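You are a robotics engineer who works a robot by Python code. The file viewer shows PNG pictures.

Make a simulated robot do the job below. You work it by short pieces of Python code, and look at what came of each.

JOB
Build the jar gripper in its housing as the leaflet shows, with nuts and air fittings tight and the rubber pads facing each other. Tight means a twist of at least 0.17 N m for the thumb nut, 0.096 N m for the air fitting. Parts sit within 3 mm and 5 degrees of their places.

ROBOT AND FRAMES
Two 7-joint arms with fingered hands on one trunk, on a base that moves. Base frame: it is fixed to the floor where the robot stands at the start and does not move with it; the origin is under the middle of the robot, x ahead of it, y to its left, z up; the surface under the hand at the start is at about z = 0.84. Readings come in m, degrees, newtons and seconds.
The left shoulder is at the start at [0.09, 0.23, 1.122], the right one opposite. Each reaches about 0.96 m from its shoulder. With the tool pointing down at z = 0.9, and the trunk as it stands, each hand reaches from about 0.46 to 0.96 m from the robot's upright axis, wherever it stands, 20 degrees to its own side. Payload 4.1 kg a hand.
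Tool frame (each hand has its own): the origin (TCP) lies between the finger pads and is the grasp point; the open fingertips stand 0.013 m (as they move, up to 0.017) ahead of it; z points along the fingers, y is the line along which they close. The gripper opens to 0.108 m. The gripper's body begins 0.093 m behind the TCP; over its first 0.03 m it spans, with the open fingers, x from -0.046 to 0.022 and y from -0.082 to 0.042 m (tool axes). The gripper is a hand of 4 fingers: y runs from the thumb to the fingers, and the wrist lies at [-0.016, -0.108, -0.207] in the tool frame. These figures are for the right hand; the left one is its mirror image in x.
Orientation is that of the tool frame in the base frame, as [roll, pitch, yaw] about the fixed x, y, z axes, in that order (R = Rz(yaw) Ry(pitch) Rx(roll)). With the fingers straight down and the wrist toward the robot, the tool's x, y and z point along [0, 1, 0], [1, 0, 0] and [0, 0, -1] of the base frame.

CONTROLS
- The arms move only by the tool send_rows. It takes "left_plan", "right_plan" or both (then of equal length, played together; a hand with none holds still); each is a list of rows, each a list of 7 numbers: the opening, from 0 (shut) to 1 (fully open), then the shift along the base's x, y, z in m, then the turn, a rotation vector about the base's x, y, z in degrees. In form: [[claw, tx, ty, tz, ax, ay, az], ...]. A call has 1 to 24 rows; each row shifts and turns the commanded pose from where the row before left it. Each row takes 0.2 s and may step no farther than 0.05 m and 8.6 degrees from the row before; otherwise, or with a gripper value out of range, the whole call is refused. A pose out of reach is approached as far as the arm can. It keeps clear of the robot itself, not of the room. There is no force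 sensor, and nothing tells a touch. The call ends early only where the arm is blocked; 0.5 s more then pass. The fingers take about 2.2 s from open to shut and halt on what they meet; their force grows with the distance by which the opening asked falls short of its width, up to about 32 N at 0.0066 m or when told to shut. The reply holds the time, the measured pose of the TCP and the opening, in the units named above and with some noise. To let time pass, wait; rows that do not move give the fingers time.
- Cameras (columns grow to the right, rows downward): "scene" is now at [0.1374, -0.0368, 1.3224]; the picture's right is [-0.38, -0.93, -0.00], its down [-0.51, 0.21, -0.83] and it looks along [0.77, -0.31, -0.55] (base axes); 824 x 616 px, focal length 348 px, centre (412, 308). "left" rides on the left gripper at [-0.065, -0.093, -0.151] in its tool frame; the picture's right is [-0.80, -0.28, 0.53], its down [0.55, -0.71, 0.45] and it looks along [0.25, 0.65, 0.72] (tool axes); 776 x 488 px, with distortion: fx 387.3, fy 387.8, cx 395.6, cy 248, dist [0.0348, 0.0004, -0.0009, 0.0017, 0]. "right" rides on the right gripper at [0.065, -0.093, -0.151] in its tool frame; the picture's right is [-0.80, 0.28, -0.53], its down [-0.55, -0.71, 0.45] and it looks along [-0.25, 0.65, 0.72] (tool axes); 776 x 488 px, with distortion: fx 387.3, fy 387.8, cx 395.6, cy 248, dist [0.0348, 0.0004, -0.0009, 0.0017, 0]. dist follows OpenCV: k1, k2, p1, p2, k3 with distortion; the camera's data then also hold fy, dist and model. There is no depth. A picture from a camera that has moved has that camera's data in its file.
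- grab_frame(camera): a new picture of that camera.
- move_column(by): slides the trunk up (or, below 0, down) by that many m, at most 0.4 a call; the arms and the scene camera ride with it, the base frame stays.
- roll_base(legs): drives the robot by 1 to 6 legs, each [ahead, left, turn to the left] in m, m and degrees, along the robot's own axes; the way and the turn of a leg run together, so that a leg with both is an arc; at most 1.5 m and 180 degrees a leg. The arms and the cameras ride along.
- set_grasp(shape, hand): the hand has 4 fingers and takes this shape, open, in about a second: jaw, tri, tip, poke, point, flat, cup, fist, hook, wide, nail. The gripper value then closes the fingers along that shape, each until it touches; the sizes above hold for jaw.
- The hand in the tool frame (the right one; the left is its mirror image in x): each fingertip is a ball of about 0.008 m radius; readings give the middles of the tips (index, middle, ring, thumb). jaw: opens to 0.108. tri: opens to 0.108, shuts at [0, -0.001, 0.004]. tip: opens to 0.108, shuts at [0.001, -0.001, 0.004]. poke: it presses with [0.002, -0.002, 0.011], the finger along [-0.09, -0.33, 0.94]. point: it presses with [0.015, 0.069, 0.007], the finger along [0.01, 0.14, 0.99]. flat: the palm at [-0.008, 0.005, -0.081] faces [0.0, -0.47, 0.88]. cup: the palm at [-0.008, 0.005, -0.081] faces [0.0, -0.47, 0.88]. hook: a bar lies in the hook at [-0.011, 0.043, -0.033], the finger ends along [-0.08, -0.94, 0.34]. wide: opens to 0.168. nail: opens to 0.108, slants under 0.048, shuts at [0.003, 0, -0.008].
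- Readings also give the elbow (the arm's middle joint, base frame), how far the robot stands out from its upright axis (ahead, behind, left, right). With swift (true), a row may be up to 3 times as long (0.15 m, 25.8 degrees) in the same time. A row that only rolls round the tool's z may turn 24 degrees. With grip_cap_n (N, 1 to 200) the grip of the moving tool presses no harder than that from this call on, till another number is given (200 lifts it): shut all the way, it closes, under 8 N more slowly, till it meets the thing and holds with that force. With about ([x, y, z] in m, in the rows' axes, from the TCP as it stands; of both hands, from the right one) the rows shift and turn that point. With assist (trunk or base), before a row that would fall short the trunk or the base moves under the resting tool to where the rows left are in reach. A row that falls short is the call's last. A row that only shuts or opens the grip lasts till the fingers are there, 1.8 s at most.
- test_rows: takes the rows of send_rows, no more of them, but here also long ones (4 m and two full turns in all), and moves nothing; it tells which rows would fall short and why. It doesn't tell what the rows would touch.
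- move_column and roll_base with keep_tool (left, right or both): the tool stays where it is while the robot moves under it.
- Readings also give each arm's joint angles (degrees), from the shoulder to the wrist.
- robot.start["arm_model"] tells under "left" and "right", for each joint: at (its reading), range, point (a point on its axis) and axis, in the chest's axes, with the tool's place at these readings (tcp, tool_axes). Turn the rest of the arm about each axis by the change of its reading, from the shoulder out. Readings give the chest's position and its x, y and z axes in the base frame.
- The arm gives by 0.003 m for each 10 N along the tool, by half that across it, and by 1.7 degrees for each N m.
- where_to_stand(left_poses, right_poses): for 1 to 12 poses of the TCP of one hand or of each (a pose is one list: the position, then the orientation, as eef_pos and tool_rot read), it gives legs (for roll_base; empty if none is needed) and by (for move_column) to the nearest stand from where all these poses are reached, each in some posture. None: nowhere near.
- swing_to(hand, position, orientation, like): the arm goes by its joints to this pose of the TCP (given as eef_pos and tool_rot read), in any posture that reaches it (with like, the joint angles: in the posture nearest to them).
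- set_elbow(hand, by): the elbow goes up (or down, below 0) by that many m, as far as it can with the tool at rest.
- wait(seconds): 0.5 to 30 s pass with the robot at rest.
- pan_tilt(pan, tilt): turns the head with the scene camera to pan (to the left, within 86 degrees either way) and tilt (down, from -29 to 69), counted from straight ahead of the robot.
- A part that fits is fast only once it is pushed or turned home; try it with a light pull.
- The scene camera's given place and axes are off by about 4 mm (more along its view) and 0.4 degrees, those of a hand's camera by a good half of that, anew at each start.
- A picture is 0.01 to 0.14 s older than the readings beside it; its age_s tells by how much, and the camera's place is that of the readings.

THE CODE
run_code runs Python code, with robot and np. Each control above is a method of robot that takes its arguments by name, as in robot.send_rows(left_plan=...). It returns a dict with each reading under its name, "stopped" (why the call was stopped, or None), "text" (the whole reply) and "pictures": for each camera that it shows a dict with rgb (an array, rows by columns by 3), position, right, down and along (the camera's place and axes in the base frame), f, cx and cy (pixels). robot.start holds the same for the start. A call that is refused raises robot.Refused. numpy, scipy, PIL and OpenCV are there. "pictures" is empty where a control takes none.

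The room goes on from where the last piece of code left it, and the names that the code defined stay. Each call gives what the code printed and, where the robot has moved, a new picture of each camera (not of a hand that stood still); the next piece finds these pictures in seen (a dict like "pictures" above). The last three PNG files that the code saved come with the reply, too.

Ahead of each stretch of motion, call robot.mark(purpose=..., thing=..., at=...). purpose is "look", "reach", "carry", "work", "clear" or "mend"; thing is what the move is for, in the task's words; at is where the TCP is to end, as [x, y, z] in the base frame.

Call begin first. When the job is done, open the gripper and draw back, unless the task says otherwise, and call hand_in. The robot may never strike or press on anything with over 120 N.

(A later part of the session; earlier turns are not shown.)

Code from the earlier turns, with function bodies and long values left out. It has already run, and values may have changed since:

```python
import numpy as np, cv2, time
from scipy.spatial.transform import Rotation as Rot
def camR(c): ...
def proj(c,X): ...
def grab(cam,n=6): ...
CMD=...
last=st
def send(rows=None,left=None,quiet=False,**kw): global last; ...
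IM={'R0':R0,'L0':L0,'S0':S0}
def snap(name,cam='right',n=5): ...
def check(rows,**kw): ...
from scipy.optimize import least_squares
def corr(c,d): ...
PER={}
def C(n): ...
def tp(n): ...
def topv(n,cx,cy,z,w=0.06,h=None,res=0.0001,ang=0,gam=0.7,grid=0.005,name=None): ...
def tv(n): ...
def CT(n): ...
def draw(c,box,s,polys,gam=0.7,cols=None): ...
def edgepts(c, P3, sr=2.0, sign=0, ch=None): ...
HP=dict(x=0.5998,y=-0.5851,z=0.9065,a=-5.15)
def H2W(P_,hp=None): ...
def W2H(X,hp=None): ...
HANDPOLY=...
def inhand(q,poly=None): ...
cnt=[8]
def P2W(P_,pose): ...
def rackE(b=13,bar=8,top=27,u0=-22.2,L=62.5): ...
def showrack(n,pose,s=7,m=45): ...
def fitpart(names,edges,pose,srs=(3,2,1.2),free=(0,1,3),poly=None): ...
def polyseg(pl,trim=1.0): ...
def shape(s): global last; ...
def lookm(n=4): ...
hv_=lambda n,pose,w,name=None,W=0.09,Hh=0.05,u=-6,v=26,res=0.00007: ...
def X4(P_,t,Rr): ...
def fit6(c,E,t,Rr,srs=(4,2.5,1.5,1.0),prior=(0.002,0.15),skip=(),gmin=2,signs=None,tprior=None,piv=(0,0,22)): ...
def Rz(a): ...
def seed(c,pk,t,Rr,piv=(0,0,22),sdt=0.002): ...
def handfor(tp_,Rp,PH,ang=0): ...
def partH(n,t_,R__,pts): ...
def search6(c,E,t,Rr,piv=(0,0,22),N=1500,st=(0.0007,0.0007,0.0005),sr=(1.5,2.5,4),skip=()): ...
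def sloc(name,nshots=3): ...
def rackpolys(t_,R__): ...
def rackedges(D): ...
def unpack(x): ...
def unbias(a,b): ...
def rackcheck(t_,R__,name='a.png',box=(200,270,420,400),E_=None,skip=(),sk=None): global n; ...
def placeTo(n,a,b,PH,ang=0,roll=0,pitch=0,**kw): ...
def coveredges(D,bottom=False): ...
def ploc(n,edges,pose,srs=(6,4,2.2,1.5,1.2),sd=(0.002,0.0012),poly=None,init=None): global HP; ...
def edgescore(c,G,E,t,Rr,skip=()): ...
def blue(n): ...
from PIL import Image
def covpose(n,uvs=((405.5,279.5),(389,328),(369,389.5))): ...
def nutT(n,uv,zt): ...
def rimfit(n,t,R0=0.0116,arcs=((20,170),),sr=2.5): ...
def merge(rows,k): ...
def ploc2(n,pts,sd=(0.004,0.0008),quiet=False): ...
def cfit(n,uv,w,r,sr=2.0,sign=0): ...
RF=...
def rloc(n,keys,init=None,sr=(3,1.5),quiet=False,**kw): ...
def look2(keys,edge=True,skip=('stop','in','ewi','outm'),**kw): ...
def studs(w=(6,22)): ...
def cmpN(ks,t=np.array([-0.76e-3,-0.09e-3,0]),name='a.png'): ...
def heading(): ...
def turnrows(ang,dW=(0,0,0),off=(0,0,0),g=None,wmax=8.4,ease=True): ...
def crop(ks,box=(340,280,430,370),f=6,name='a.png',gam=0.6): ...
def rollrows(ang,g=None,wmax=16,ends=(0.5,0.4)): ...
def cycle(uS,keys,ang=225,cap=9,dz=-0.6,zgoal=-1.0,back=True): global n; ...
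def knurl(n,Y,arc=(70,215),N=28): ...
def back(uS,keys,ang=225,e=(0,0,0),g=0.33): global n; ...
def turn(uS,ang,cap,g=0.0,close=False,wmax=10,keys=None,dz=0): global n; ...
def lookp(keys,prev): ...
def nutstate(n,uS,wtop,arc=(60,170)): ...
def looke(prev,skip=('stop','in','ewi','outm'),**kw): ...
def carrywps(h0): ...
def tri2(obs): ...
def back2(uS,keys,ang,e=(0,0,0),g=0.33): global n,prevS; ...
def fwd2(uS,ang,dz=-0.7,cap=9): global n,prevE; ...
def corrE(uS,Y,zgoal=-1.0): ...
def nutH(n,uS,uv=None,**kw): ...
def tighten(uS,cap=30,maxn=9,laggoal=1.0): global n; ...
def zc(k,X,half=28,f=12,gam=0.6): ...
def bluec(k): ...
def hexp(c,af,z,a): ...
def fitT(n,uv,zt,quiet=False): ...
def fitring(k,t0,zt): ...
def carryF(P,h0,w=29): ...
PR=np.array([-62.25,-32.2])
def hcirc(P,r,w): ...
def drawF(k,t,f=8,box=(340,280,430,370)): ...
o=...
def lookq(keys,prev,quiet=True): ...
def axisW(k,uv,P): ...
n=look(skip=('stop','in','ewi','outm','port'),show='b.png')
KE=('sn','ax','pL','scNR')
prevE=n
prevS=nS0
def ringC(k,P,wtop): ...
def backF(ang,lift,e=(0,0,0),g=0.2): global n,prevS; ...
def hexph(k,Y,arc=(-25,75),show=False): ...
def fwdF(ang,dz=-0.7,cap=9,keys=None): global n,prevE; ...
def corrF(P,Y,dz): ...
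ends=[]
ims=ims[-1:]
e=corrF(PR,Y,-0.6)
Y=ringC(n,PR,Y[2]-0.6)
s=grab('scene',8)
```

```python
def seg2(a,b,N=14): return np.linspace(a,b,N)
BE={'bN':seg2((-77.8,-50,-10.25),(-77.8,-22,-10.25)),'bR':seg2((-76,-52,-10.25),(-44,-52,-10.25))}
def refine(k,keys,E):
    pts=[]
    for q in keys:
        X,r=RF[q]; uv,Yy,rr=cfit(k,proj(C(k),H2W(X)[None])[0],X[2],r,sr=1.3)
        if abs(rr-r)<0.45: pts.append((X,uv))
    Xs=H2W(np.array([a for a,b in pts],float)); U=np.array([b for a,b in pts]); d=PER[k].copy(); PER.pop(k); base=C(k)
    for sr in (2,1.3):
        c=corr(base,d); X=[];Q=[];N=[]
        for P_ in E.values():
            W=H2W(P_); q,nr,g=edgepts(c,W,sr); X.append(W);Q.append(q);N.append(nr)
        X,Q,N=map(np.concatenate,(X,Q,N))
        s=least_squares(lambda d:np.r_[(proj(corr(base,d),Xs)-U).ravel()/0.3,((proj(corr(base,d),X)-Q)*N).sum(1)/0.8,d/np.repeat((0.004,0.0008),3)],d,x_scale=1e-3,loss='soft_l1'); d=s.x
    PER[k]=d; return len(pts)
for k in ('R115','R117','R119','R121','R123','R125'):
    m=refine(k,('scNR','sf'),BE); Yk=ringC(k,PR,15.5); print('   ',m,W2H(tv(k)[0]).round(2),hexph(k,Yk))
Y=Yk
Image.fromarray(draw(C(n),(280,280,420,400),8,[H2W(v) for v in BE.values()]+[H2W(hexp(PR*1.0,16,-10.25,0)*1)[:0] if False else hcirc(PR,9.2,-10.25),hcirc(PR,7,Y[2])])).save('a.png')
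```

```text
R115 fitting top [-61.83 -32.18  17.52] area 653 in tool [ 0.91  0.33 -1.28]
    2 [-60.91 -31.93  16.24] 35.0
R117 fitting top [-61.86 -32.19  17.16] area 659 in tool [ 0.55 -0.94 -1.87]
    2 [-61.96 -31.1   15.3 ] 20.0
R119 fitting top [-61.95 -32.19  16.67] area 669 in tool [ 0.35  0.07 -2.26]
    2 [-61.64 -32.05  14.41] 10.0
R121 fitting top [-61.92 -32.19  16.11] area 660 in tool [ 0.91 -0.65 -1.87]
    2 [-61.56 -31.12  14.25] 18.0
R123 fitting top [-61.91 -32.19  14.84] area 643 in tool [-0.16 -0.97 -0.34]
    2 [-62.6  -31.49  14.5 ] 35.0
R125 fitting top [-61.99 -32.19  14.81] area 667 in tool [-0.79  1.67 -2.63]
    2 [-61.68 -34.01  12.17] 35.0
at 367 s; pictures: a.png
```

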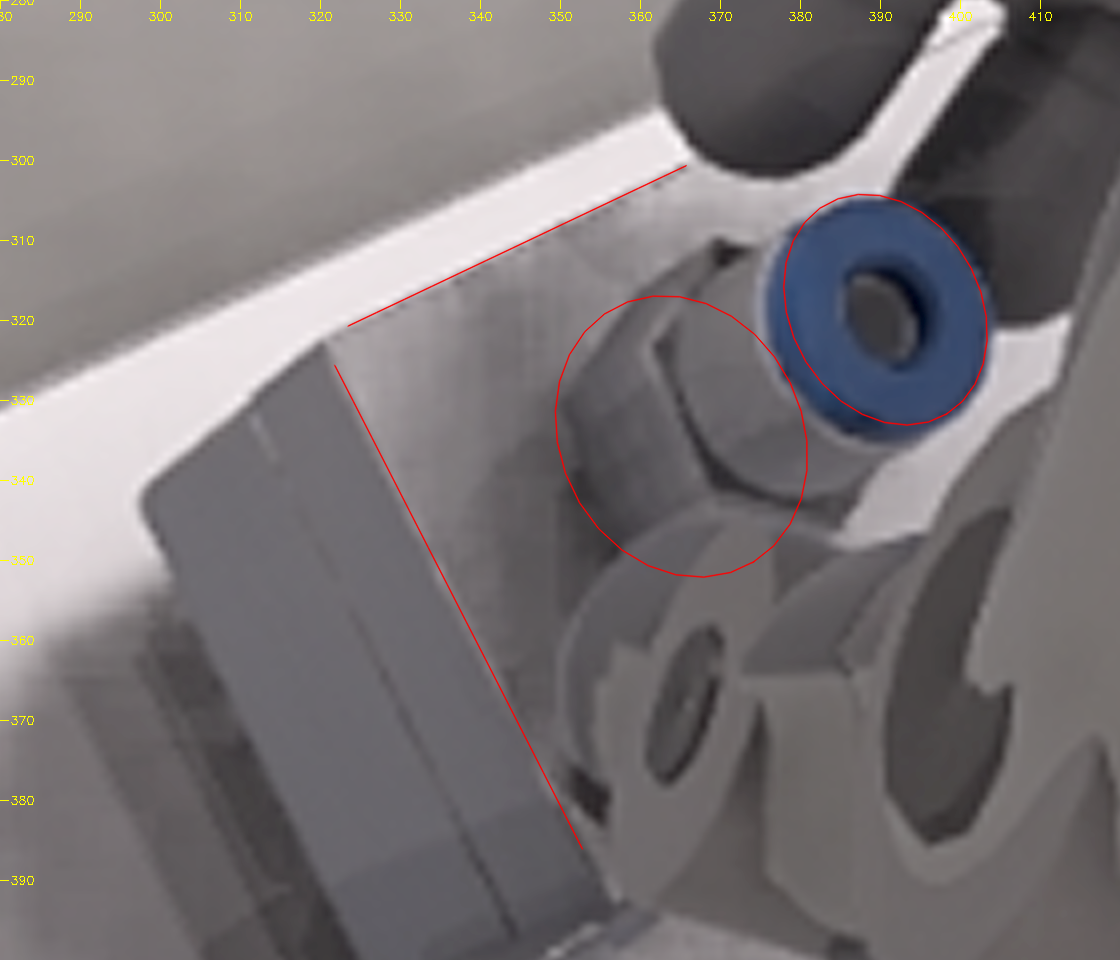

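```python
p,Rv=tv(n); CMD['right']['p']=p; d=Rv@np.array([-0.0005,0.001,-0.001])
rows=[[0.12,*map(float,d),0,0,0],[0.0,0,0,0,0,0,0]]
send(rows,grip_cap_n=26,quiet=True)
n=lookq(('scNR','sf'),n); nA=n; print(W2H(tv(n)[0]),last['right_fingertips'])
send(rollrows(-40,g=0.0,wmax=12))
def lookr(keys,prev):
    cnt[0]+=1; nme='R%d'%cnt[0]; snap(nme,n=5); base=C(nme); d=np.zeros(6)
    off=tv(prev)[0]-np.array(IM[prev]['state']['right_eef_pos']); d[:3]=camR(base).T@(np.array(last['right_eef_pos'])+off-tp(nme)[0]); PER[nme]=d
    init={}
    for k in keys:
        X,r=RF[k]; q=proj(C(nme),H2W(X)[None])[0]
        if not(10<q[0]<766 and 10<q[1]<478) or inhand(q[None],HANDPOLY)[0]: continue
        best=None; g=cv2.GaussianBlur(np.log(IM[nme]['rgb'].astype(np.float32).mean(2)+8),(0,0),0.6)
        ci=proj(C(nme),hcirc(X,r*0.72,X[2]))-q; co=proj(C(nme),hcirc(X,r*1.3,X[2]))-q; sg=1 if k in('sn','sf','ax') else -1
        for dx in np.arange(-7,7.1,0.5):
            for dy in np.arange(-7,7.1,0.5):
                a=(ci+q+[dx,dy]).astype(np.float32); b=(co+q+[dx,dy]).astype(np.float32)
                s=np.percentile(sg*(cv2.remap(g,a[None,:,0],a[None,:,1],1)-cv2.remap(g,b[None,:,0],b[None,:,1],1)),30)
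                if best is None or s>best[0]: best=(s,q+[dx,dy])
        if best[0]>0.12: init[k]=best[1]
    print('landmarks',list(init)); rloc(nme,list(init),init=init,sr=(1.5,1.3)); return nme
n=lookr(('scNR','sf','sn','ax','pL','scFL','scNL'),n); print(last['right_fingertips'])
def lagof(k): Rv=tv(k)[1]; return np.degrees(np.arctan2(Rv[1,1],Rv[0,1]))-np.degrees(np.arctan2(IM[k]['cmd']['R'][1,1],IM[k]['cmd']['R'][0,1]))
print(lagof(nA),lagof(n))
crop(('R125',nA,n),(335,290,420,370),6,gam=0.5)
```

```text
[-62.8988 -32.5049  13.9436] [[0.0092, 0.0081, 0.0042], [-0.0086, 0.0114, 0.0042], [-0.0271, -0.0082, -0.0647], [-0.0001, -0.0124, 0.0029]]
t 369.9 stop None pos [ 0.5332 -0.6157  0.92  ] err mm [-2.  -3.4  0.3] rot err [ 0.6 -0.   0.3] w 0.0064 q [88.5, 90.2, -102.6, 64.7, 150.7, -83.9, -98.0] elb [0.2299, -0.5798, 1.211]
landmarks ['scNR', 'scNL']
drop scNR 2.2810486813776083
drop scNR 2.291009516717557
R127 res [[-0.0, -0.01]] tcp(H) [-65.49 -35.01  15.12] vis-eef [-1.77  1.61  1.62] [ 0. -0.  0.]
[[0.0078, 0.0067, 0.0043], [-0.0146, 0.0067, 0.0035], [-0.0274, -0.004, -0.0722], [0.0011, -0.0093, 0.0025]]
0.17960578051923903 0.21297472901892434
at 370 s; pictures: scene, right, a.png
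```

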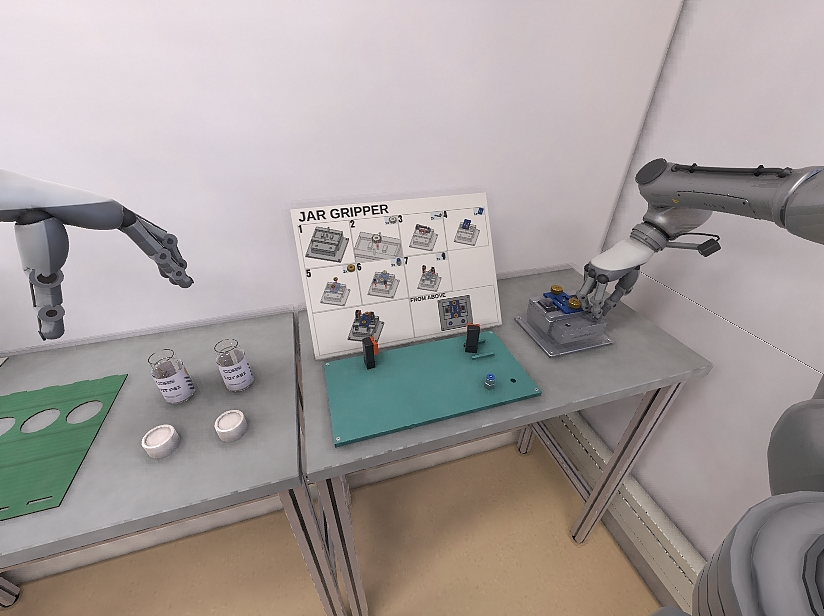

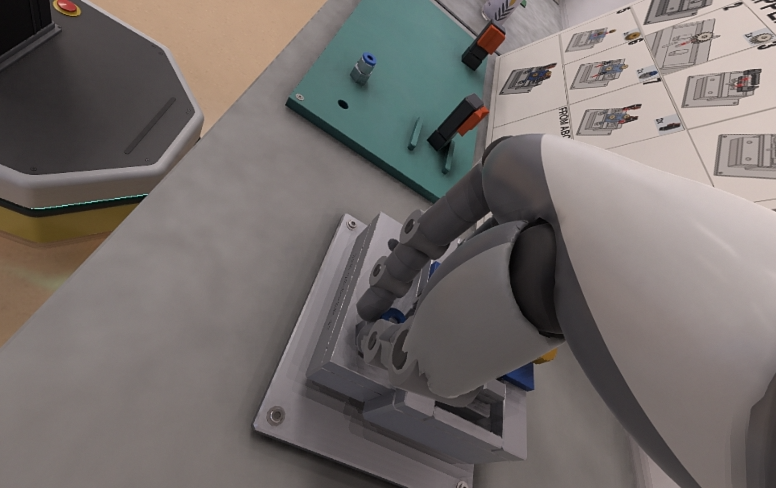

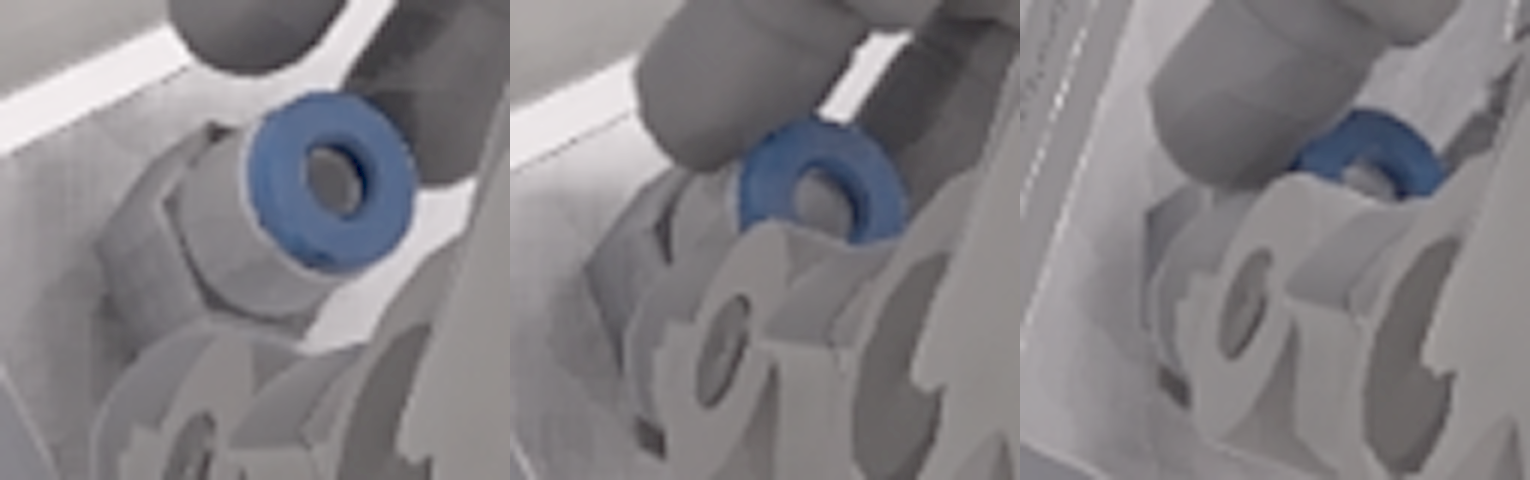

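```python
rloc(n,('scNR','scNL'),init={'scNR':(275.7,414.5),'scNL':(352.3,223.3)},sr=(1.3,1.0))
BE2={'bN':seg2((-77.8,-50,-10.25),(-77.8,48,-10.25),30),'bR':seg2((-76,-52,-10.25),(-44,-52,-10.25)),'bL':seg2((-76,52,-10.25),(-66,52,-10.25),6)}
refine(n,('scNR','scNL'),BE2); p,Rv=tv(n); Yf=np.array([*PR,14.3]); print(W2H(p),(H2W(Yf)-p)@Rv*1e3)
def hexW(P,ph,w): return H2W(np.array([[P[0]+9.2*np.cos(np.radians(ph+60*i)),P[1]+9.2*np.sin(np.radians(ph+60*i)),w] for i in range(7)]))
o=draw(C(n),(290,280,430,400),8,[H2W(v) for v in BE2.values()]+[hcirc(PR,9.2,-9.5),hcirc(PR,7,14.3)]); Image.fromarray((255*(o/255.)**0.7).astype(np.uint8)).save('a.png')
Image.fromarray(np.hstack([topv(k,*H2W((*PR,0))[:2],H2W((0,0,-9.3))[2],0.04,0.04,res=0.00008,ang=HP['a'],gam=0.5) for k in ('R125',nA,n)])).save('b.png')
```

```text
drop scNR 2.2986735546732944
drop scNL 2.4379846848359135
Traceback (most recent call last):
  File "code148", line 1, in <module>
    rloc(n,('scNR','scNL'),init={'scNR':(275.7,414.5),'scNL':(352.3,223.3)},sr=(1.3,1.0))
    ~~~~^^^^^^^^^^^^^^^^^^^^^^^^^^^^^^^^^^^^^^^^^^^^^^^^^^^^^^^^^^^^^^^^^^^^^^^^^^^^^^^^^
  File "code96", line 10, in rloc
    ploc2(n,pts,quiet=quiet or k_<len(sr)-1,**kw)
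    ~~~~~^^^^^^^^^^^^^^^^^^^^^^^^^^^^^^^^^^^^^^^^
  File "code95", line 4, in ploc2
    PER.pop(n,None); base=C(n); X=H2W(np.array([a for a,b in pts],float)); U=np.array([b for a,b in pts],float)
                                  ~~~^^^^^^^^^^^^^^^^^^^^^^^^^^^^^^^^^^^^
  File "code26", line 5, in H2W
    return np.array([hp['x'],hp['y'],hp['z']])+P_@np.array([[np.cos(a),np.sin(a),0],[-np.sin(a),np.cos(a),0],[0,0,1]])
                                               ~~^~~~~~~~~~~~~~~~~~~~~~~~~~~~~~~~~~~~~~~~~~~~~~~~~~~~~~~~~~~~~~~~~~~~~
ValueError: matmul: Input operand 1 has a mismatch in its core dimension 0, with gufunc signature (n?,k),(k,m?)->(n?,m?) (size 3 is different from 0)
at 370 s; pictures: none, as the robot has not moved
```

```python
Image.fromarray(np.hstack([cv2.resize(IM[n]['rgb'][y-20:y+20,x-20:x+20],None,fx=10,fy=10,interpolation=cv2.INTER_CUBIC) for x,y in ((276,415),(352,223),(306,375),(382,212))])).save('c.png')
pts=[(RF['scNR'][0],(275.7,414.8)),(RF['scNL'][0],(352.3,223.3))]
ploc2(n,pts)
BE2={'bN':seg2((-77.8,-50,-10.25),(-77.8,48,-10.25),30),'bR':seg2((-76,-52,-10.25),(-44,-52,-10.25)),'bL':seg2((-76,52,-10.25),(-66,52,-10.25),6)}
p,Rv=tv(n); Yf=np.array([*PR,14.3]); print(W2H(p),(H2W(Yf)-p)@Rv*1e3)
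o=draw(C(n),(290,280,430,400),8,[H2W(v) for v in BE2.values()]+[hcirc(PR,9.2,-9.5),hcirc(PR,7,14.3)]); Image.fromarray((255*(o/255.)**0.7).astype(np.uint8)).save('a.png')
Image.fromarray(np.hstack([topv(k,*H2W((*PR,0))[:2],H2W((0,0,-9.3))[2],0.04,0.04,res=0.00008,ang=HP['a'],gam=0.5) for k in ('R125',nA,n)])).save('b.png')
```

```text
R127 res [[-0.1, -0.04], [0.14, 0.05]] tcp(H) [-65.38 -34.39  15.11] vis-eef [-1.6   2.22  1.61] [-0.    0.01  0.01]
[-65.3754 -34.3897  15.1053] [-2.9392  2.4275  0.8246]
at 370 s; pictures: c.png, a.png, b.png
```

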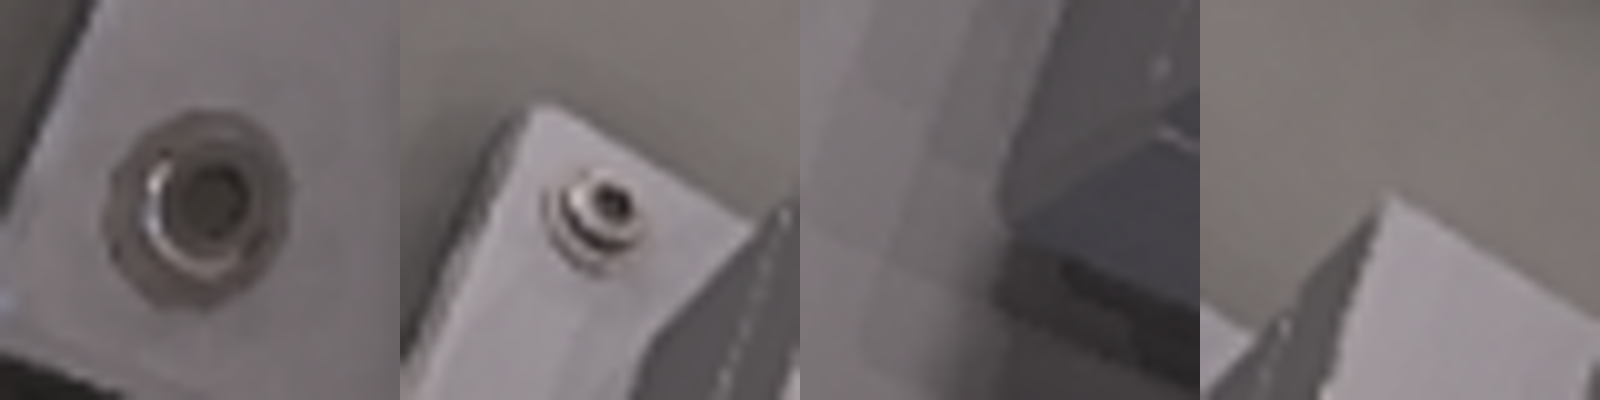

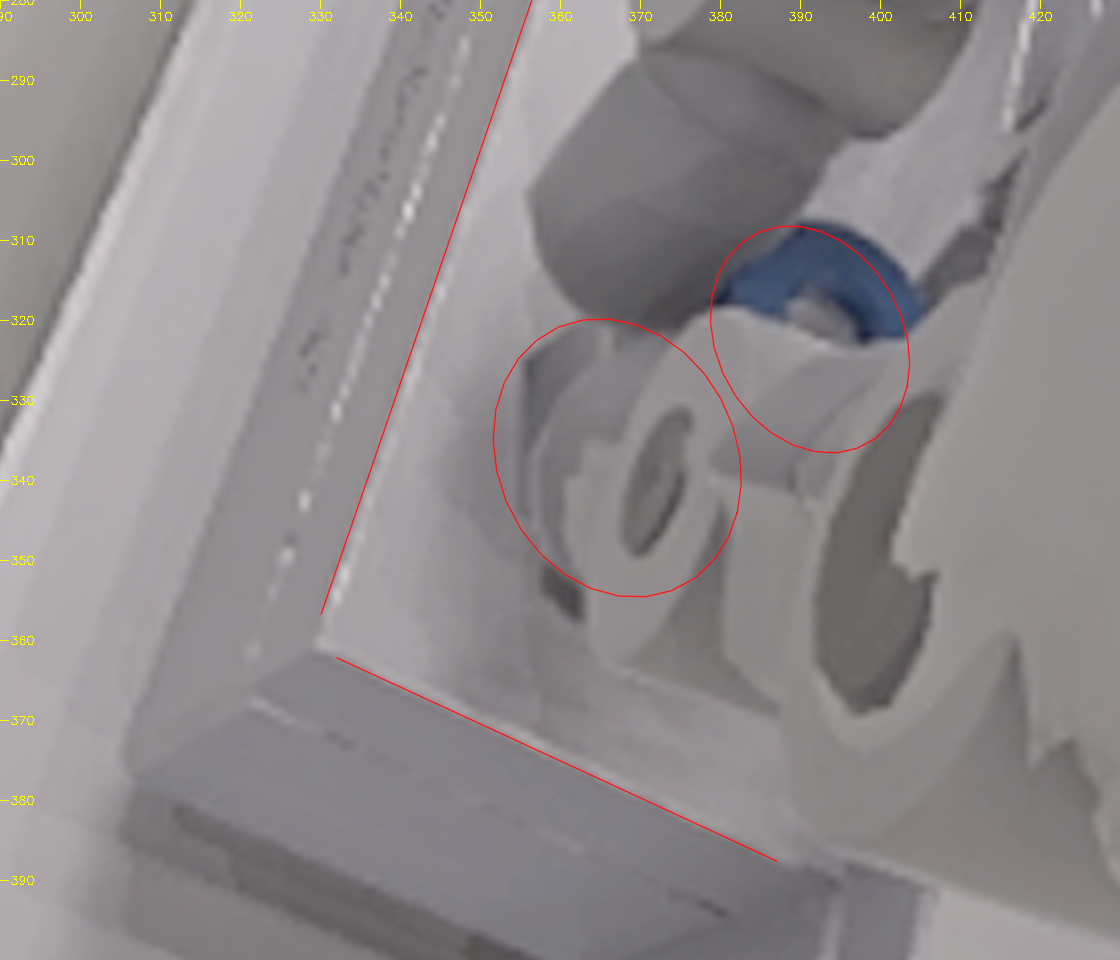

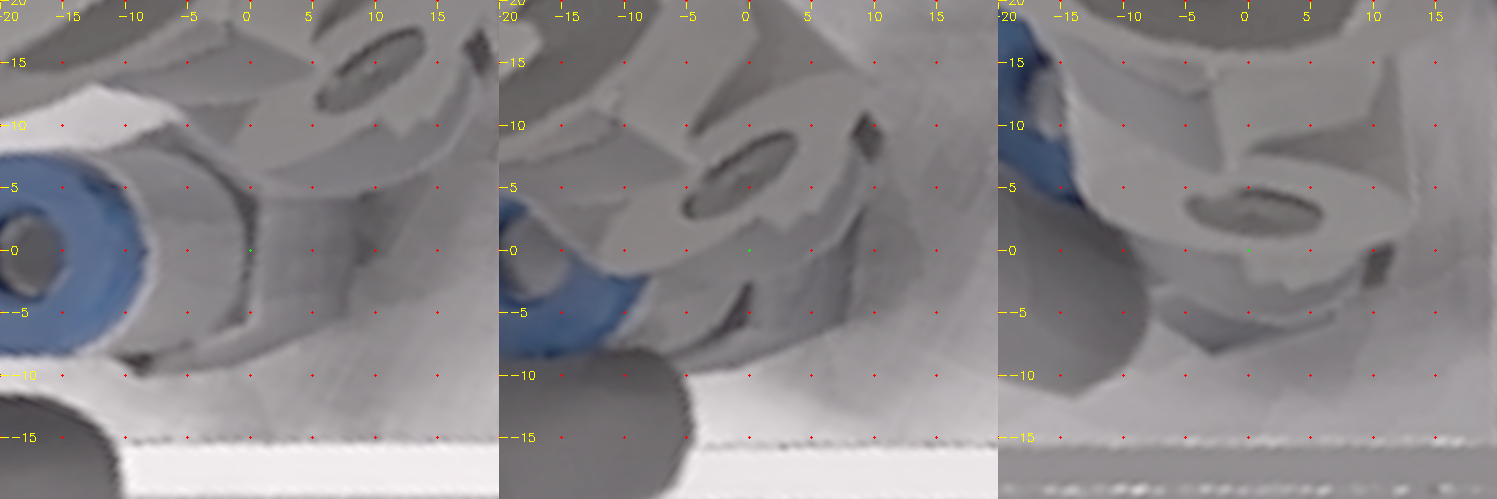

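```python
hA=np.degrees(np.arctan2(Rv[1,1],Rv[0,1])); nB=n
send([[0.17,0,0,0,0,0,0]],grip_cap_n=15)
cnt[0]+=1; n='R%d'%cnt[0]; snap(n,n=6)
def track(prev,n,pts,h=10,s=14):
    A=cv2.copyMakeBorder(IM[prev]['rgb'].astype(np.float32),50,50,50,50,cv2.BORDER_REPLICATE); B=cv2.copyMakeBorder(IM[n]['rgb'].astype(np.float32),50,50,50,50,cv2.BORDER_REPLICATE); out=[]
    for X,q in pts:
        q=np.array(q,float); a=np.round(q).astype(int)+50
        m=cv2.matchTemplate(B[a[1]-h-s:a[1]+h+s+1,a[0]-h-s:a[0]+h+s+1],A[a[1]-h:a[1]+h+1,a[0]-h:a[0]+h+1],cv2.TM_CCOEFF_NORMED); _,mx,_,(x,y)=cv2.minMaxLoc(m)
        sub=lambda l,c,r:0.5*(l-r)/(l-2*c+r)
        dx=sub(m[y,x-1],m[y,x],m[y,x+1]) if 0<x<2*s else 0; dy=sub(m[y-1,x],m[y,x],m[y+1,x]) if 0<y<2*s else 0
        out.append((X,q+[x+dx-s,y+dy-s]))
    return out
pts=[(RF['scNR'][0],(276.6,414.8)),(RF['scNL'][0],(352.9,222.8)),((-77.8,52,-10.25),(380.3,210.7)),((-77.8,-52,-10.25),(329.7,361.2))]
ploc2(nB,pts); pts2=track(nB,n,pts); ploc2(n,pts2)
print('spring back',np.degrees(Rot.from_matrix(tv(n)[1]@tv(nB)[1].T).as_rotvec()),(tv(n)[0]-tv(nB)[0])*1e3)
Y=ringC(n,PR,14.3); ph,o=hexph(n,Y,show=True); print(ph,'world',(heading()+5.15+90-ph)%60)
Image.fromarray(np.hstack([topv(k,*H2W((*PR,0))[:2],H2W((0,0,-9.3))[2],0.04,0.04,res=0.00008,ang=HP['a'],gam=0.5) for k in ('R125',nB,n)])).save('b.png'); Image.fromarray((255*(o/255.)**0.6).astype(np.uint8)).save('a.png')
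```

```text
t 371.2 stop None pos [ 0.5377 -0.6135  0.921 ] err mm [ 2.5 -1.2  1.3] rot err [ 0.4 -0.1  0.2] w 0.0177 q [88.8, 90.2, -102.6, 65.0, 150.3, -83.6, -97.4] elb [0.2298, -0.576, 1.2164]
R127 res [[-0.35, 0.23], [0.14, 0.07], [0.36, 0.35], [-0.04, -0.52]] tcp(H) [-65.46 -34.12  14.01] vis-eef [-1.66  2.49  0.51] [-0.03  0.01  0.03]
R128 res [[-0.27, 0.32], [0.53, 0.15], [0.33, 0.35], [-0.32, -0.65]] tcp(H) [-61.16 -31.67  14.96] vis-eef [-1.66  2.35  0.46] [-0.04  0.03  0.04]
spring back [-0.2558  0.1477 -0.0908] [4.5011 2.0537 0.9473]
R128 fitting top [-62.08 -32.33  15.21] area 676 in tool [ 0.86 -0.73 -0.25]
54.0 world 1.1499999999998067
at 371 s; pictures: scene, right, b.png, a.png
```

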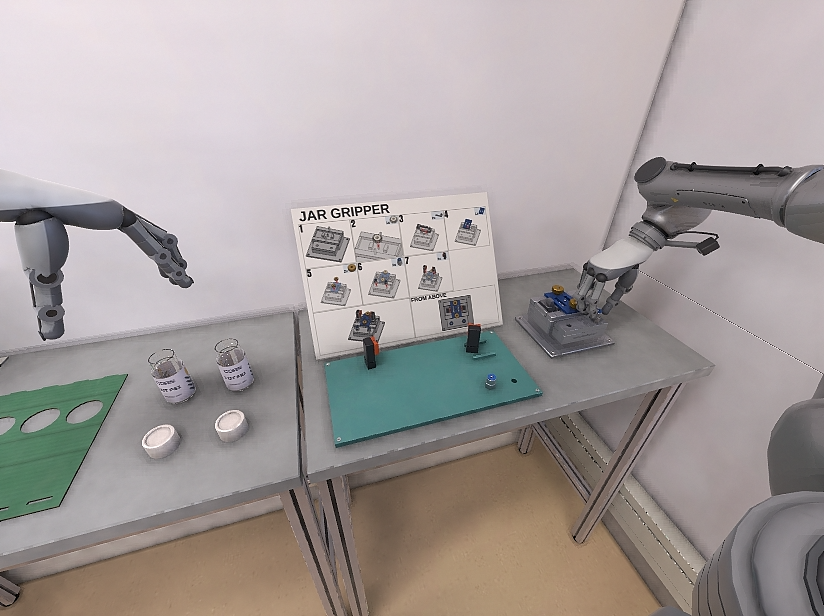

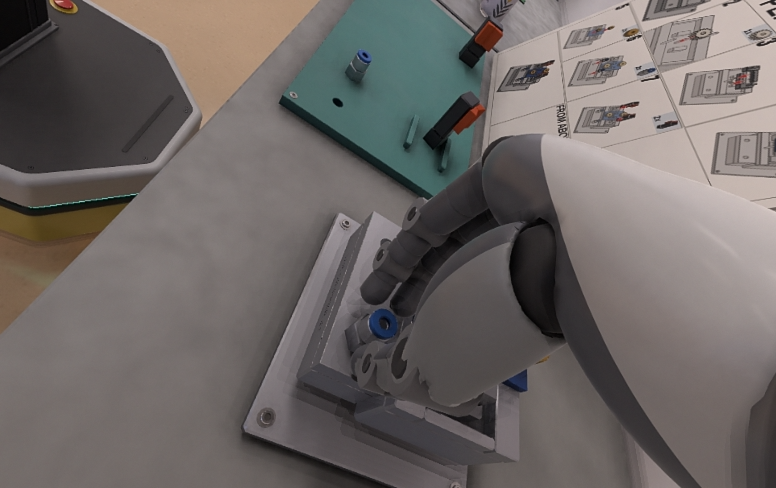

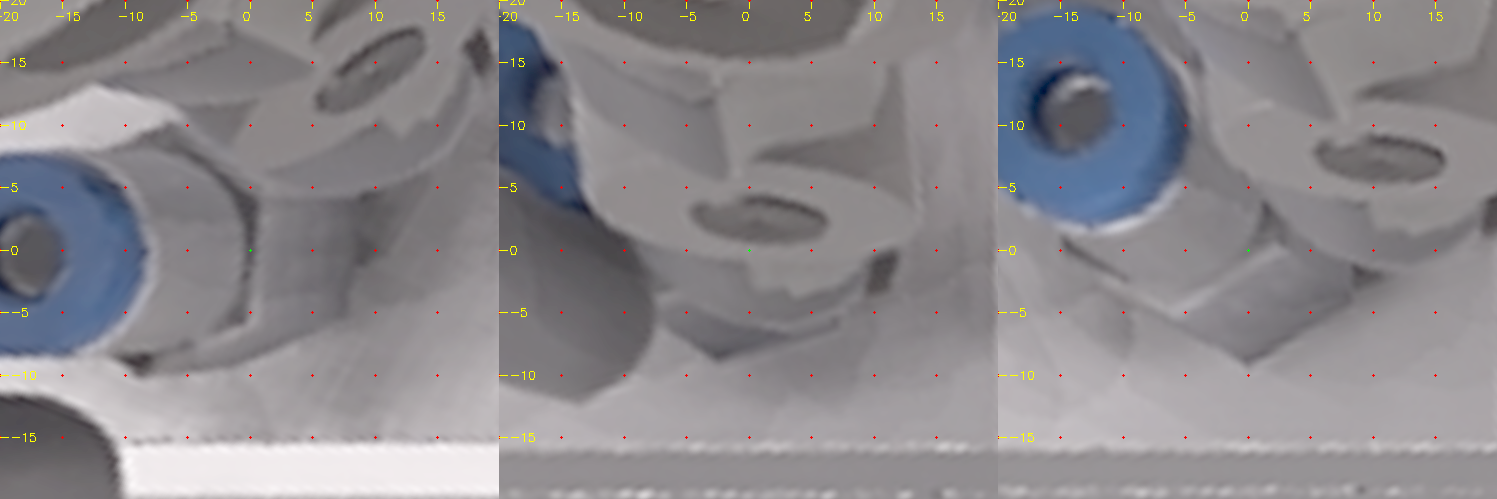

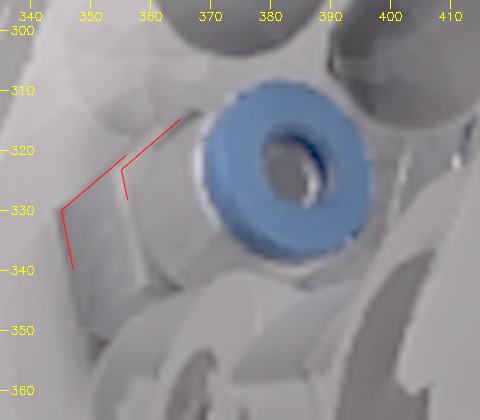

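```python
p,Rv=tv(n); CMD['right']['p']=p; d=Rv@np.array([0.0003,-0.0006,0.0005])
rows=[[0.02,0,0,0,0,0,0],[0.02,*map(float,d),0,0,-6.0]]+rollrows(-54,g=0.02,wmax=14,ends=(0.9,0.4))
if check(rows): send(rows,grip_cap_n=15)
n0=n; n=lookr(('scNR','sf','sn','ax','pL','scFL','scNL'),n); print(last['right_fingertips'],lagof(n))
def hexworld(k,P,wt=14.2):
    Yf=np.array([*P,wt]); p,Rv=tv(k); ph,o=hexph(k,Yf,show=True); h=np.degrees(np.arctan2(Rv[1,1],Rv[0,1])); print(k,'in tool',((H2W(Yf)-p)@Rv*1e3).round(1),'hex in hand',ph,'world',round((h+5.15+90-ph)%60,1),'lag',round(lagof(k),2)); return (255*(o/255.)**0.6).astype(np.uint8)
Image.fromarray(np.hstack([hexworld(k,PR) for k in (n0,n)])).save('a.png')
```

```text
t 373.7 stop None pos [ 0.5361 -0.6123  0.9208] err mm [ 0.5 -0.6 -0.2] rot err [0.3 0.1 0.2] w 0.0059 q [96.9, 108.6, -110.2, 100.5, 119.4, -39.5, -23.1] elb [0.1162, -0.6011, 1.2236]
landmarks ['scNR', 'pL', 'scNL']
R129 res [[0.07, 0.18], [-0.47, 0.03], [0.44, -0.22]] tcp(H) [-62.6  -33.14  15.28] vis-eef [-1.62 -0.18  0.98] [-0.    0.02  0.01]
[[0.0098, 0.0088, 0.0041], [-0.0099, 0.01, 0.0033], [-0.0278, -0.0039, -0.0707], [0.0011, -0.0112, 0.0037]] 0.02128372414759383
R128 in tool [ 1.  -0.6  0.8] hex in hand 54.0 world 1.2 lag 0.08
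R129 in tool [0.7 0.7 1.1] hex in hand 46.0 world 9.2 lag 0.02
at 374 s; pictures: scene, right, a.png
```

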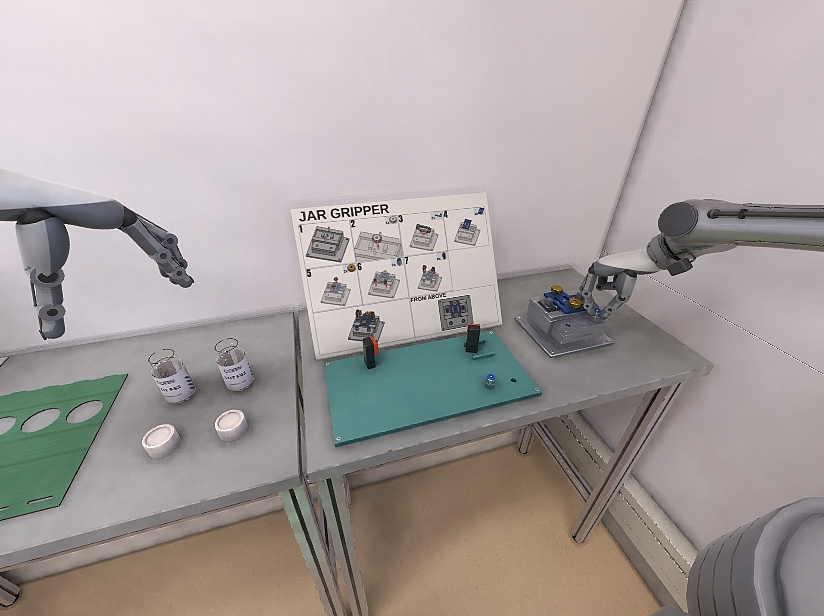

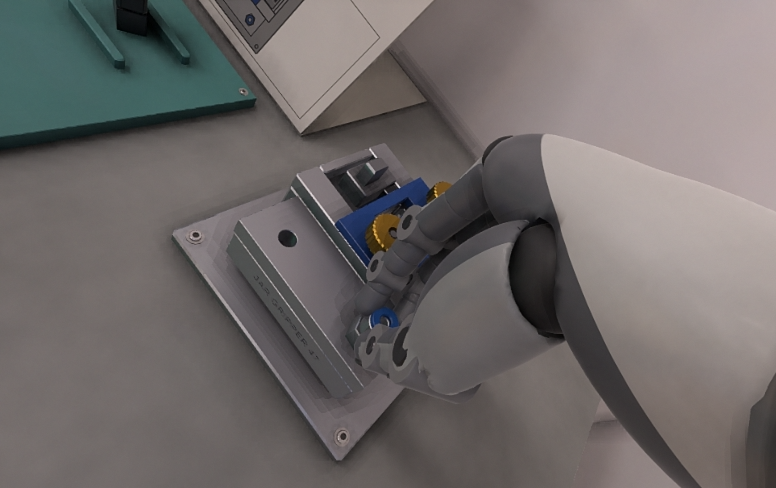

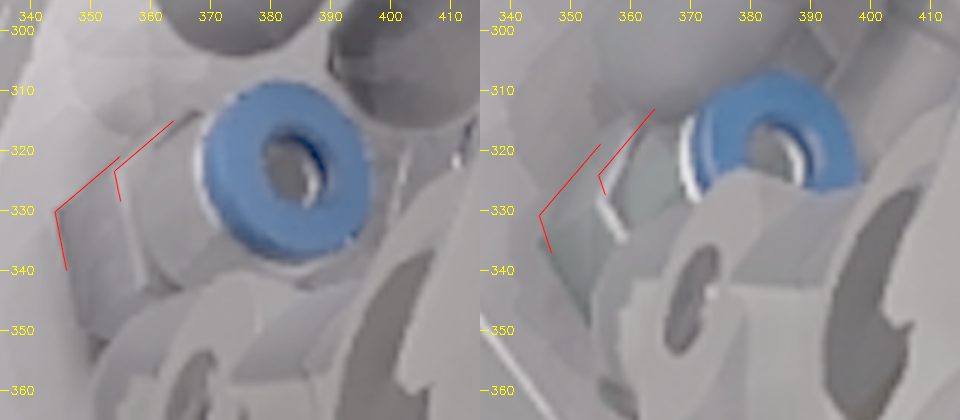

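```python
p,Rv=tv(n); CMD['right']['p']=p
rows=[[0.02,0,0,-0.0006,0,0,-7.0]]+rollrows(-38,g=0.02,wmax=14,ends=(0.9,0.4))
if check(rows): send(rows)
n0=n; n=lookr(('scNR','sf','sn','ax','pL','scFL','scNL'),n); print(last['right_fingertips'],lagof(n))
hexworld(n,PR); crop((n0,n),(335,295,415,365),9,gam=0.55)
```

```text
t 375.2 stop None pos [ 0.5363 -0.6095  0.9204] err mm [ 1.8  3.  -0.8] rot err [ 0.1 -0.2  0.7] w 0.005 q [90.6, 110.9, -109.7, 116.8, 61.8, -43.6, 64.6] elb [0.0955, -0.6051, 1.2203]
landmarks ['sf', 'sn', 'ax', 'pL', 'scFL', 'scNL']
R130 res [[0.24, 0.01], [0.06, 0.05], [-0.08, 0.53], [-0.25, -0.09], [0.24, -0.35], [-0.09, -0.16]] tcp(H) [-61.78 -29.55  13.8 ] vis-eef [-0.68  0.51 -0.1 ] [-0.01  0.01  0.07]
[[0.0093, 0.0043, 0.0031], [-0.0092, 0.0125, 0.004], [-0.0278, -0.0039, -0.0707], [0.0011, -0.0112, 0.0037]] 0.7038309957519928
R130 in tool [-2.7  0.4 -0.4] hex in hand 55.0 world 15.9 lag 0.7
at 375 s; pictures: scene, right, a.png
```

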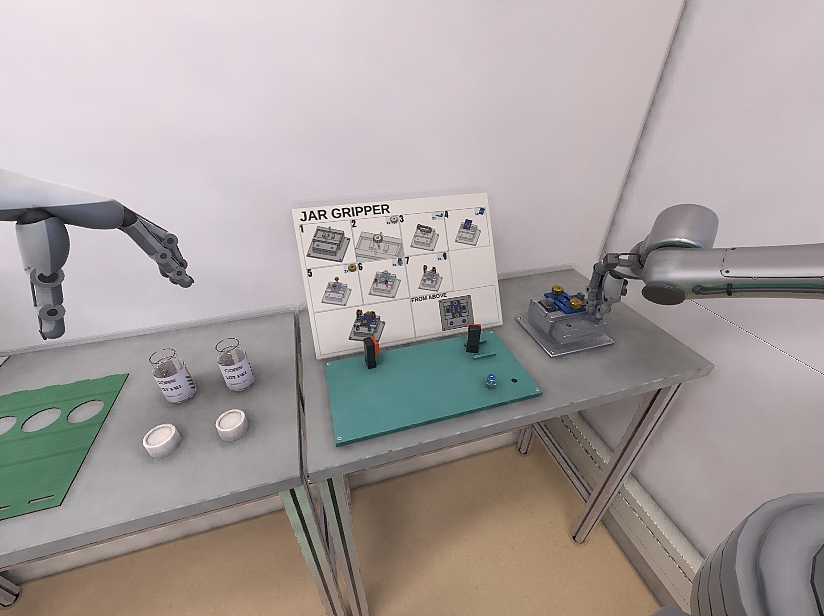

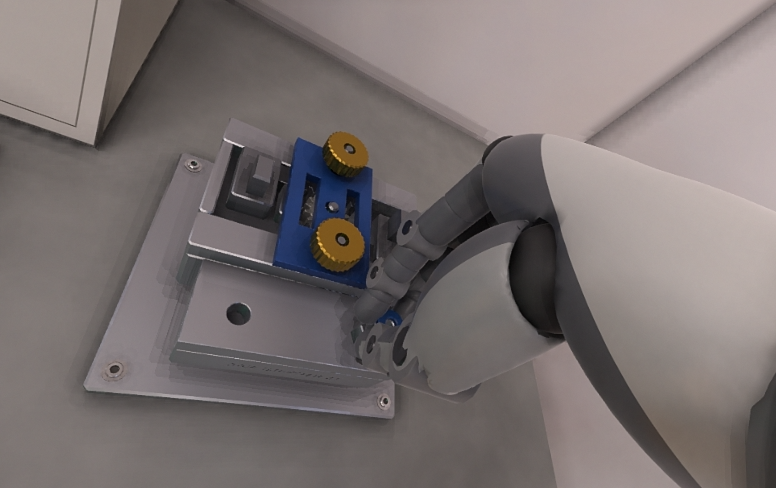

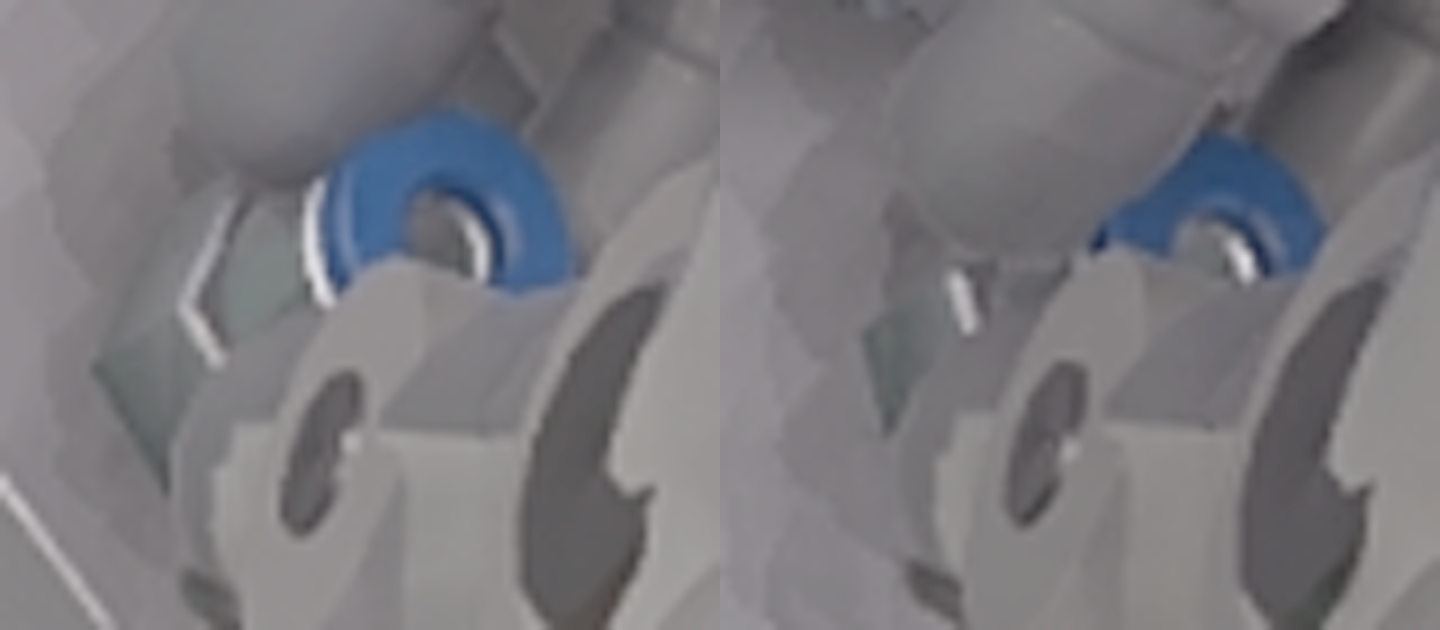

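```python
p,Rv=tv(n); ks=[n]
d=-CMD['right']['R'][:,0]*0.001
rows=[[0.0,*map(float,d),0,0,-8.0]]*3
if check(rows): send(rows,grip_cap_n=22)
n=lookr(('scNR','sf','sn','ax','pL','scFL','scNL'),n); print(last['right_fingertips'],lagof(n)); ks.append(n)
hexworld(n,PR); crop(ks,(335,295,415,365),9,gam=0.55)
Image.fromarray(np.hstack([topv(k,*H2W((*PR,0))[:2],H2W((0,0,-9.3))[2],0.04,0.04,res=0.00008,ang=HP['a'],gam=0.5) for k in ['R129']+ks])).save('b.png')
```

```text
t 376.3 stop None pos [ 0.537  -0.6094  0.9201] err mm [ 3.8  5.8 -1.1] rot err [-0.  -0.6  0.7] w 0.005 q [89.4, 107.0, -107.7, 118.9, 55.5, -60.5, 92.6] elb [0.1204, -0.6014, 1.2191]
landmarks ['sf', 'sn', 'ax', 'pL', 'scFL', 'scNL']
R131 res [[0.1, 0.07], [-0.09, 0.24], [0.07, 0.28], [-0.0, 0.2], [-0.05, -0.66], [-0.02, -0.19]] tcp(H) [-60.76 -29.32  13.78] vis-eef [-0.35  0.55  0.18] [ 0.02 -0.    0.07]
[[0.0091, 0.003, 0.0023], [-0.0074, 0.0131, 0.0042], [-0.0278, -0.0039, -0.0707], [0.0007, -0.0097, 0.0027]] 0.71415766378108
R131 in tool [-3.1  0.9 -0.4] hex in hand 55.0 world 51.9 lag 0.71
at 376 s; pictures: scene, right, a.png, b.png
```

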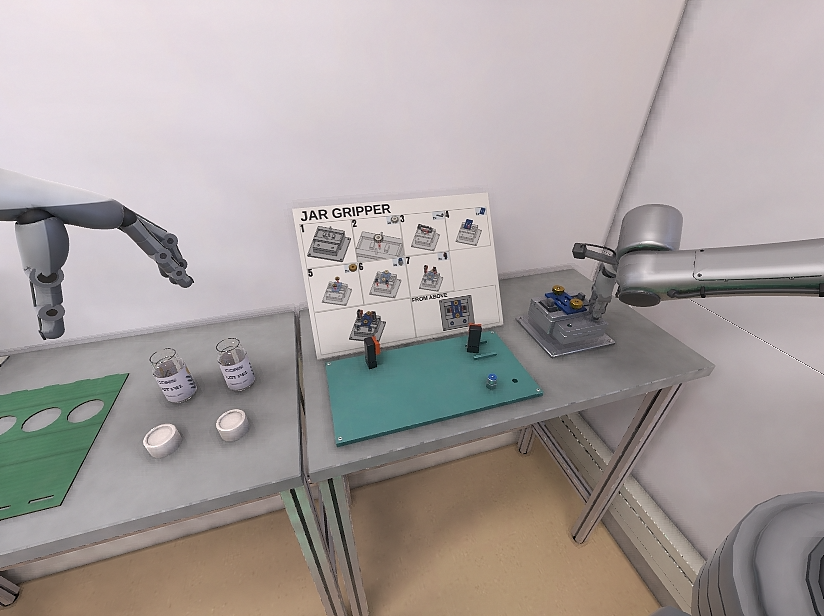

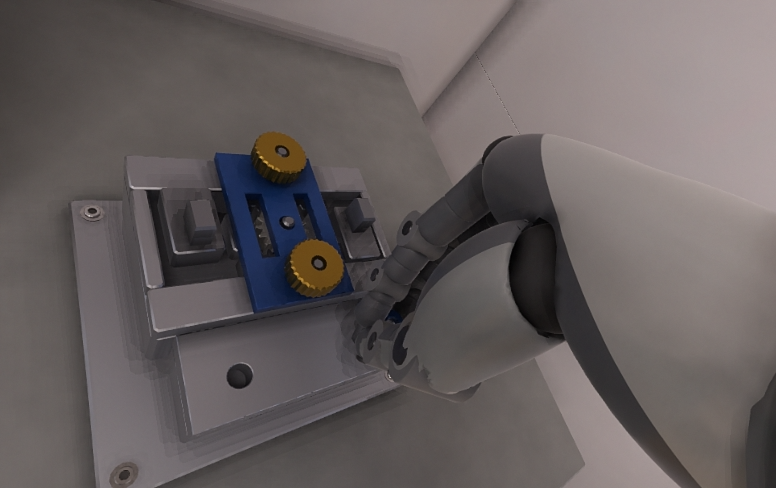

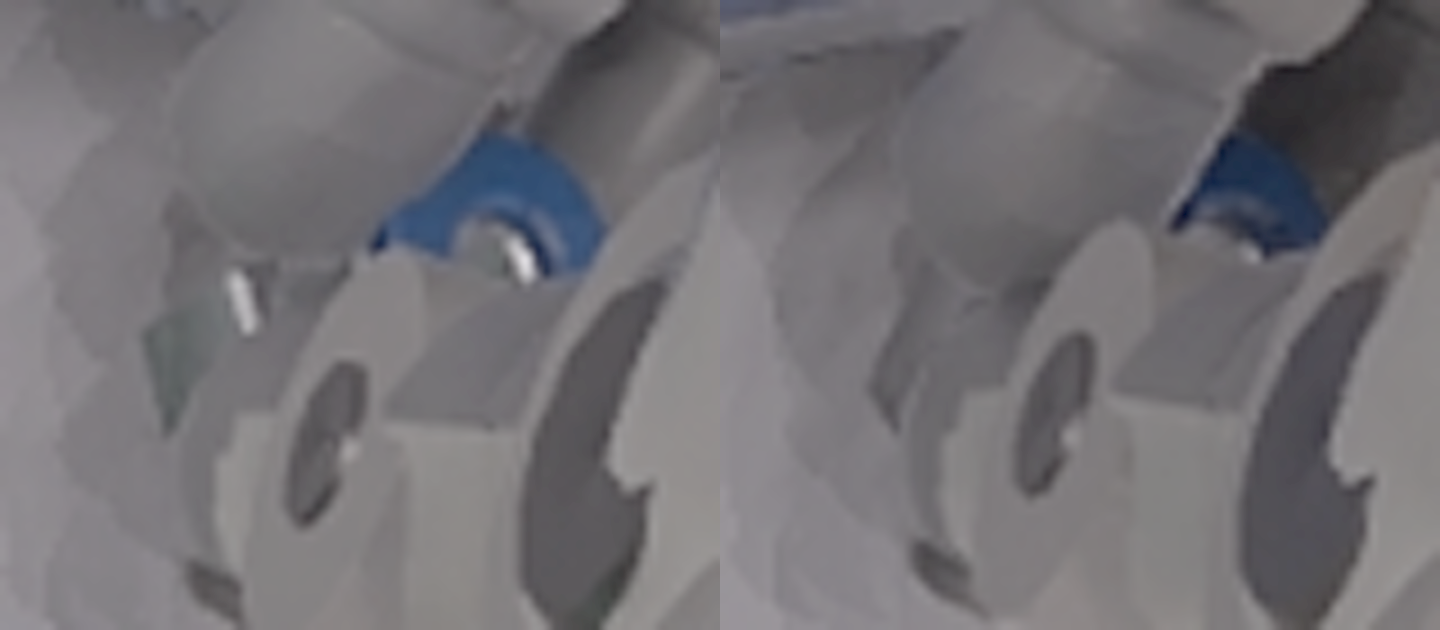

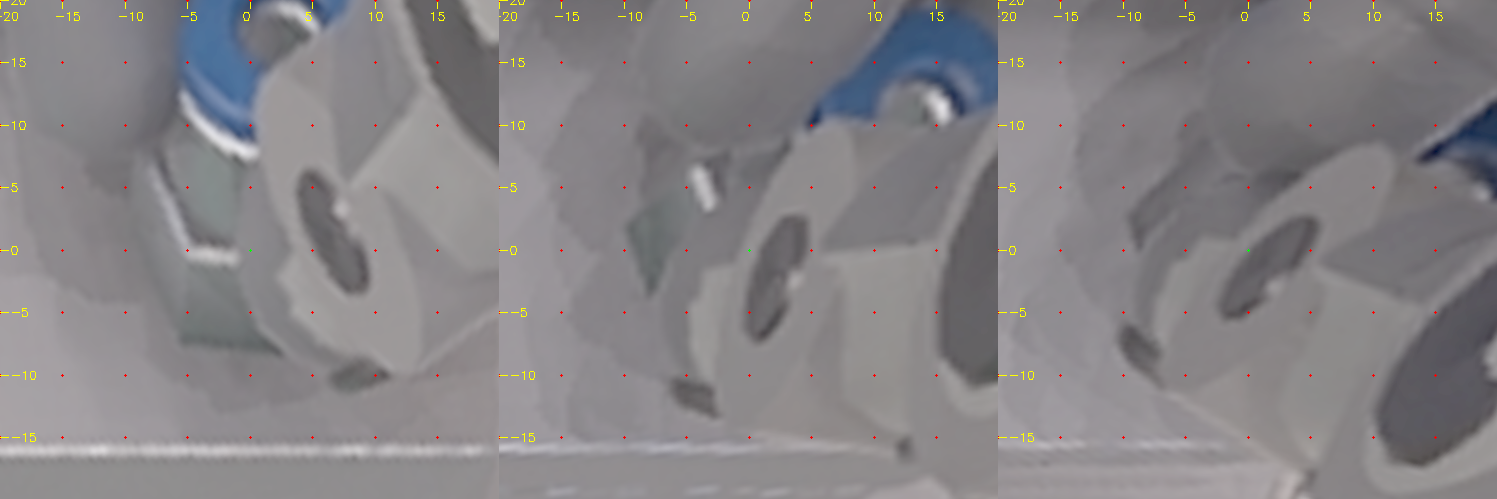

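```python
nB=n
d=CMD['right']['R'][:,0]*0.0025
send([[0.17,*map(float,d),0,0,0],[0.17,0,0,0,0,0,0]],grip_cap_n=15)
n=lookr(('scNR','sf','sn','ax','pL','scFL','scNL'),n)
print('spring back',np.degrees(Rot.from_matrix(tv(n)[1]@tv(nB)[1].T).as_rotvec()),(tv(n)[0]-tv(nB)[0])*1e3,lagof(n))
Y=ringC(n,PR,14.3); Image.fromarray(hexworld(n,PR)).save('a.png')
Image.fromarray(np.hstack([topv(k,*H2W((*PR,0))[:2],H2W((0,0,-9.3))[2],0.04,0.04,res=0.00008,ang=HP['a'],gam=0.5) for k in [nB,n]])).save('b.png')
```

```text
t 377.2 stop None pos [ 0.5399 -0.6116  0.9193] err mm [ 4.8  2.  -1.9] rot err [ 0.  -0.4  0.3] w 0.0135 q [89.4, 106.7, -107.6, 118.4, 55.8, -60.9, 92.7] elb [0.1241, -0.6011, 1.2171]
landmarks ['sf', 'sn', 'ax', 'pL', 'scFL']
R132 res [[0.06, 0.09], [-0.2, 0.1], [0.09, 0.21], [-0.06, 0.15], [0.15, -0.62]] tcp(H) [-59.   -31.42  13.82] vis-eef [-1.68  0.5   1.02] [0.01 0.01 0.06]
spring back [ 0.0289  0.0832 -0.4029] [ 1.5677 -2.2439  0.0418] 0.3114080871353053
R132 fitting top [-60.31 -31.76  15.48] area 474 in tool [-1.15 -0.71 -1.67]
R132 in tool [-2.8 -1.8 -0.4] hex in hand 46.0 world 0.5 lag 0.31
at 377 s; pictures: scene, right, a.png, b.png
```

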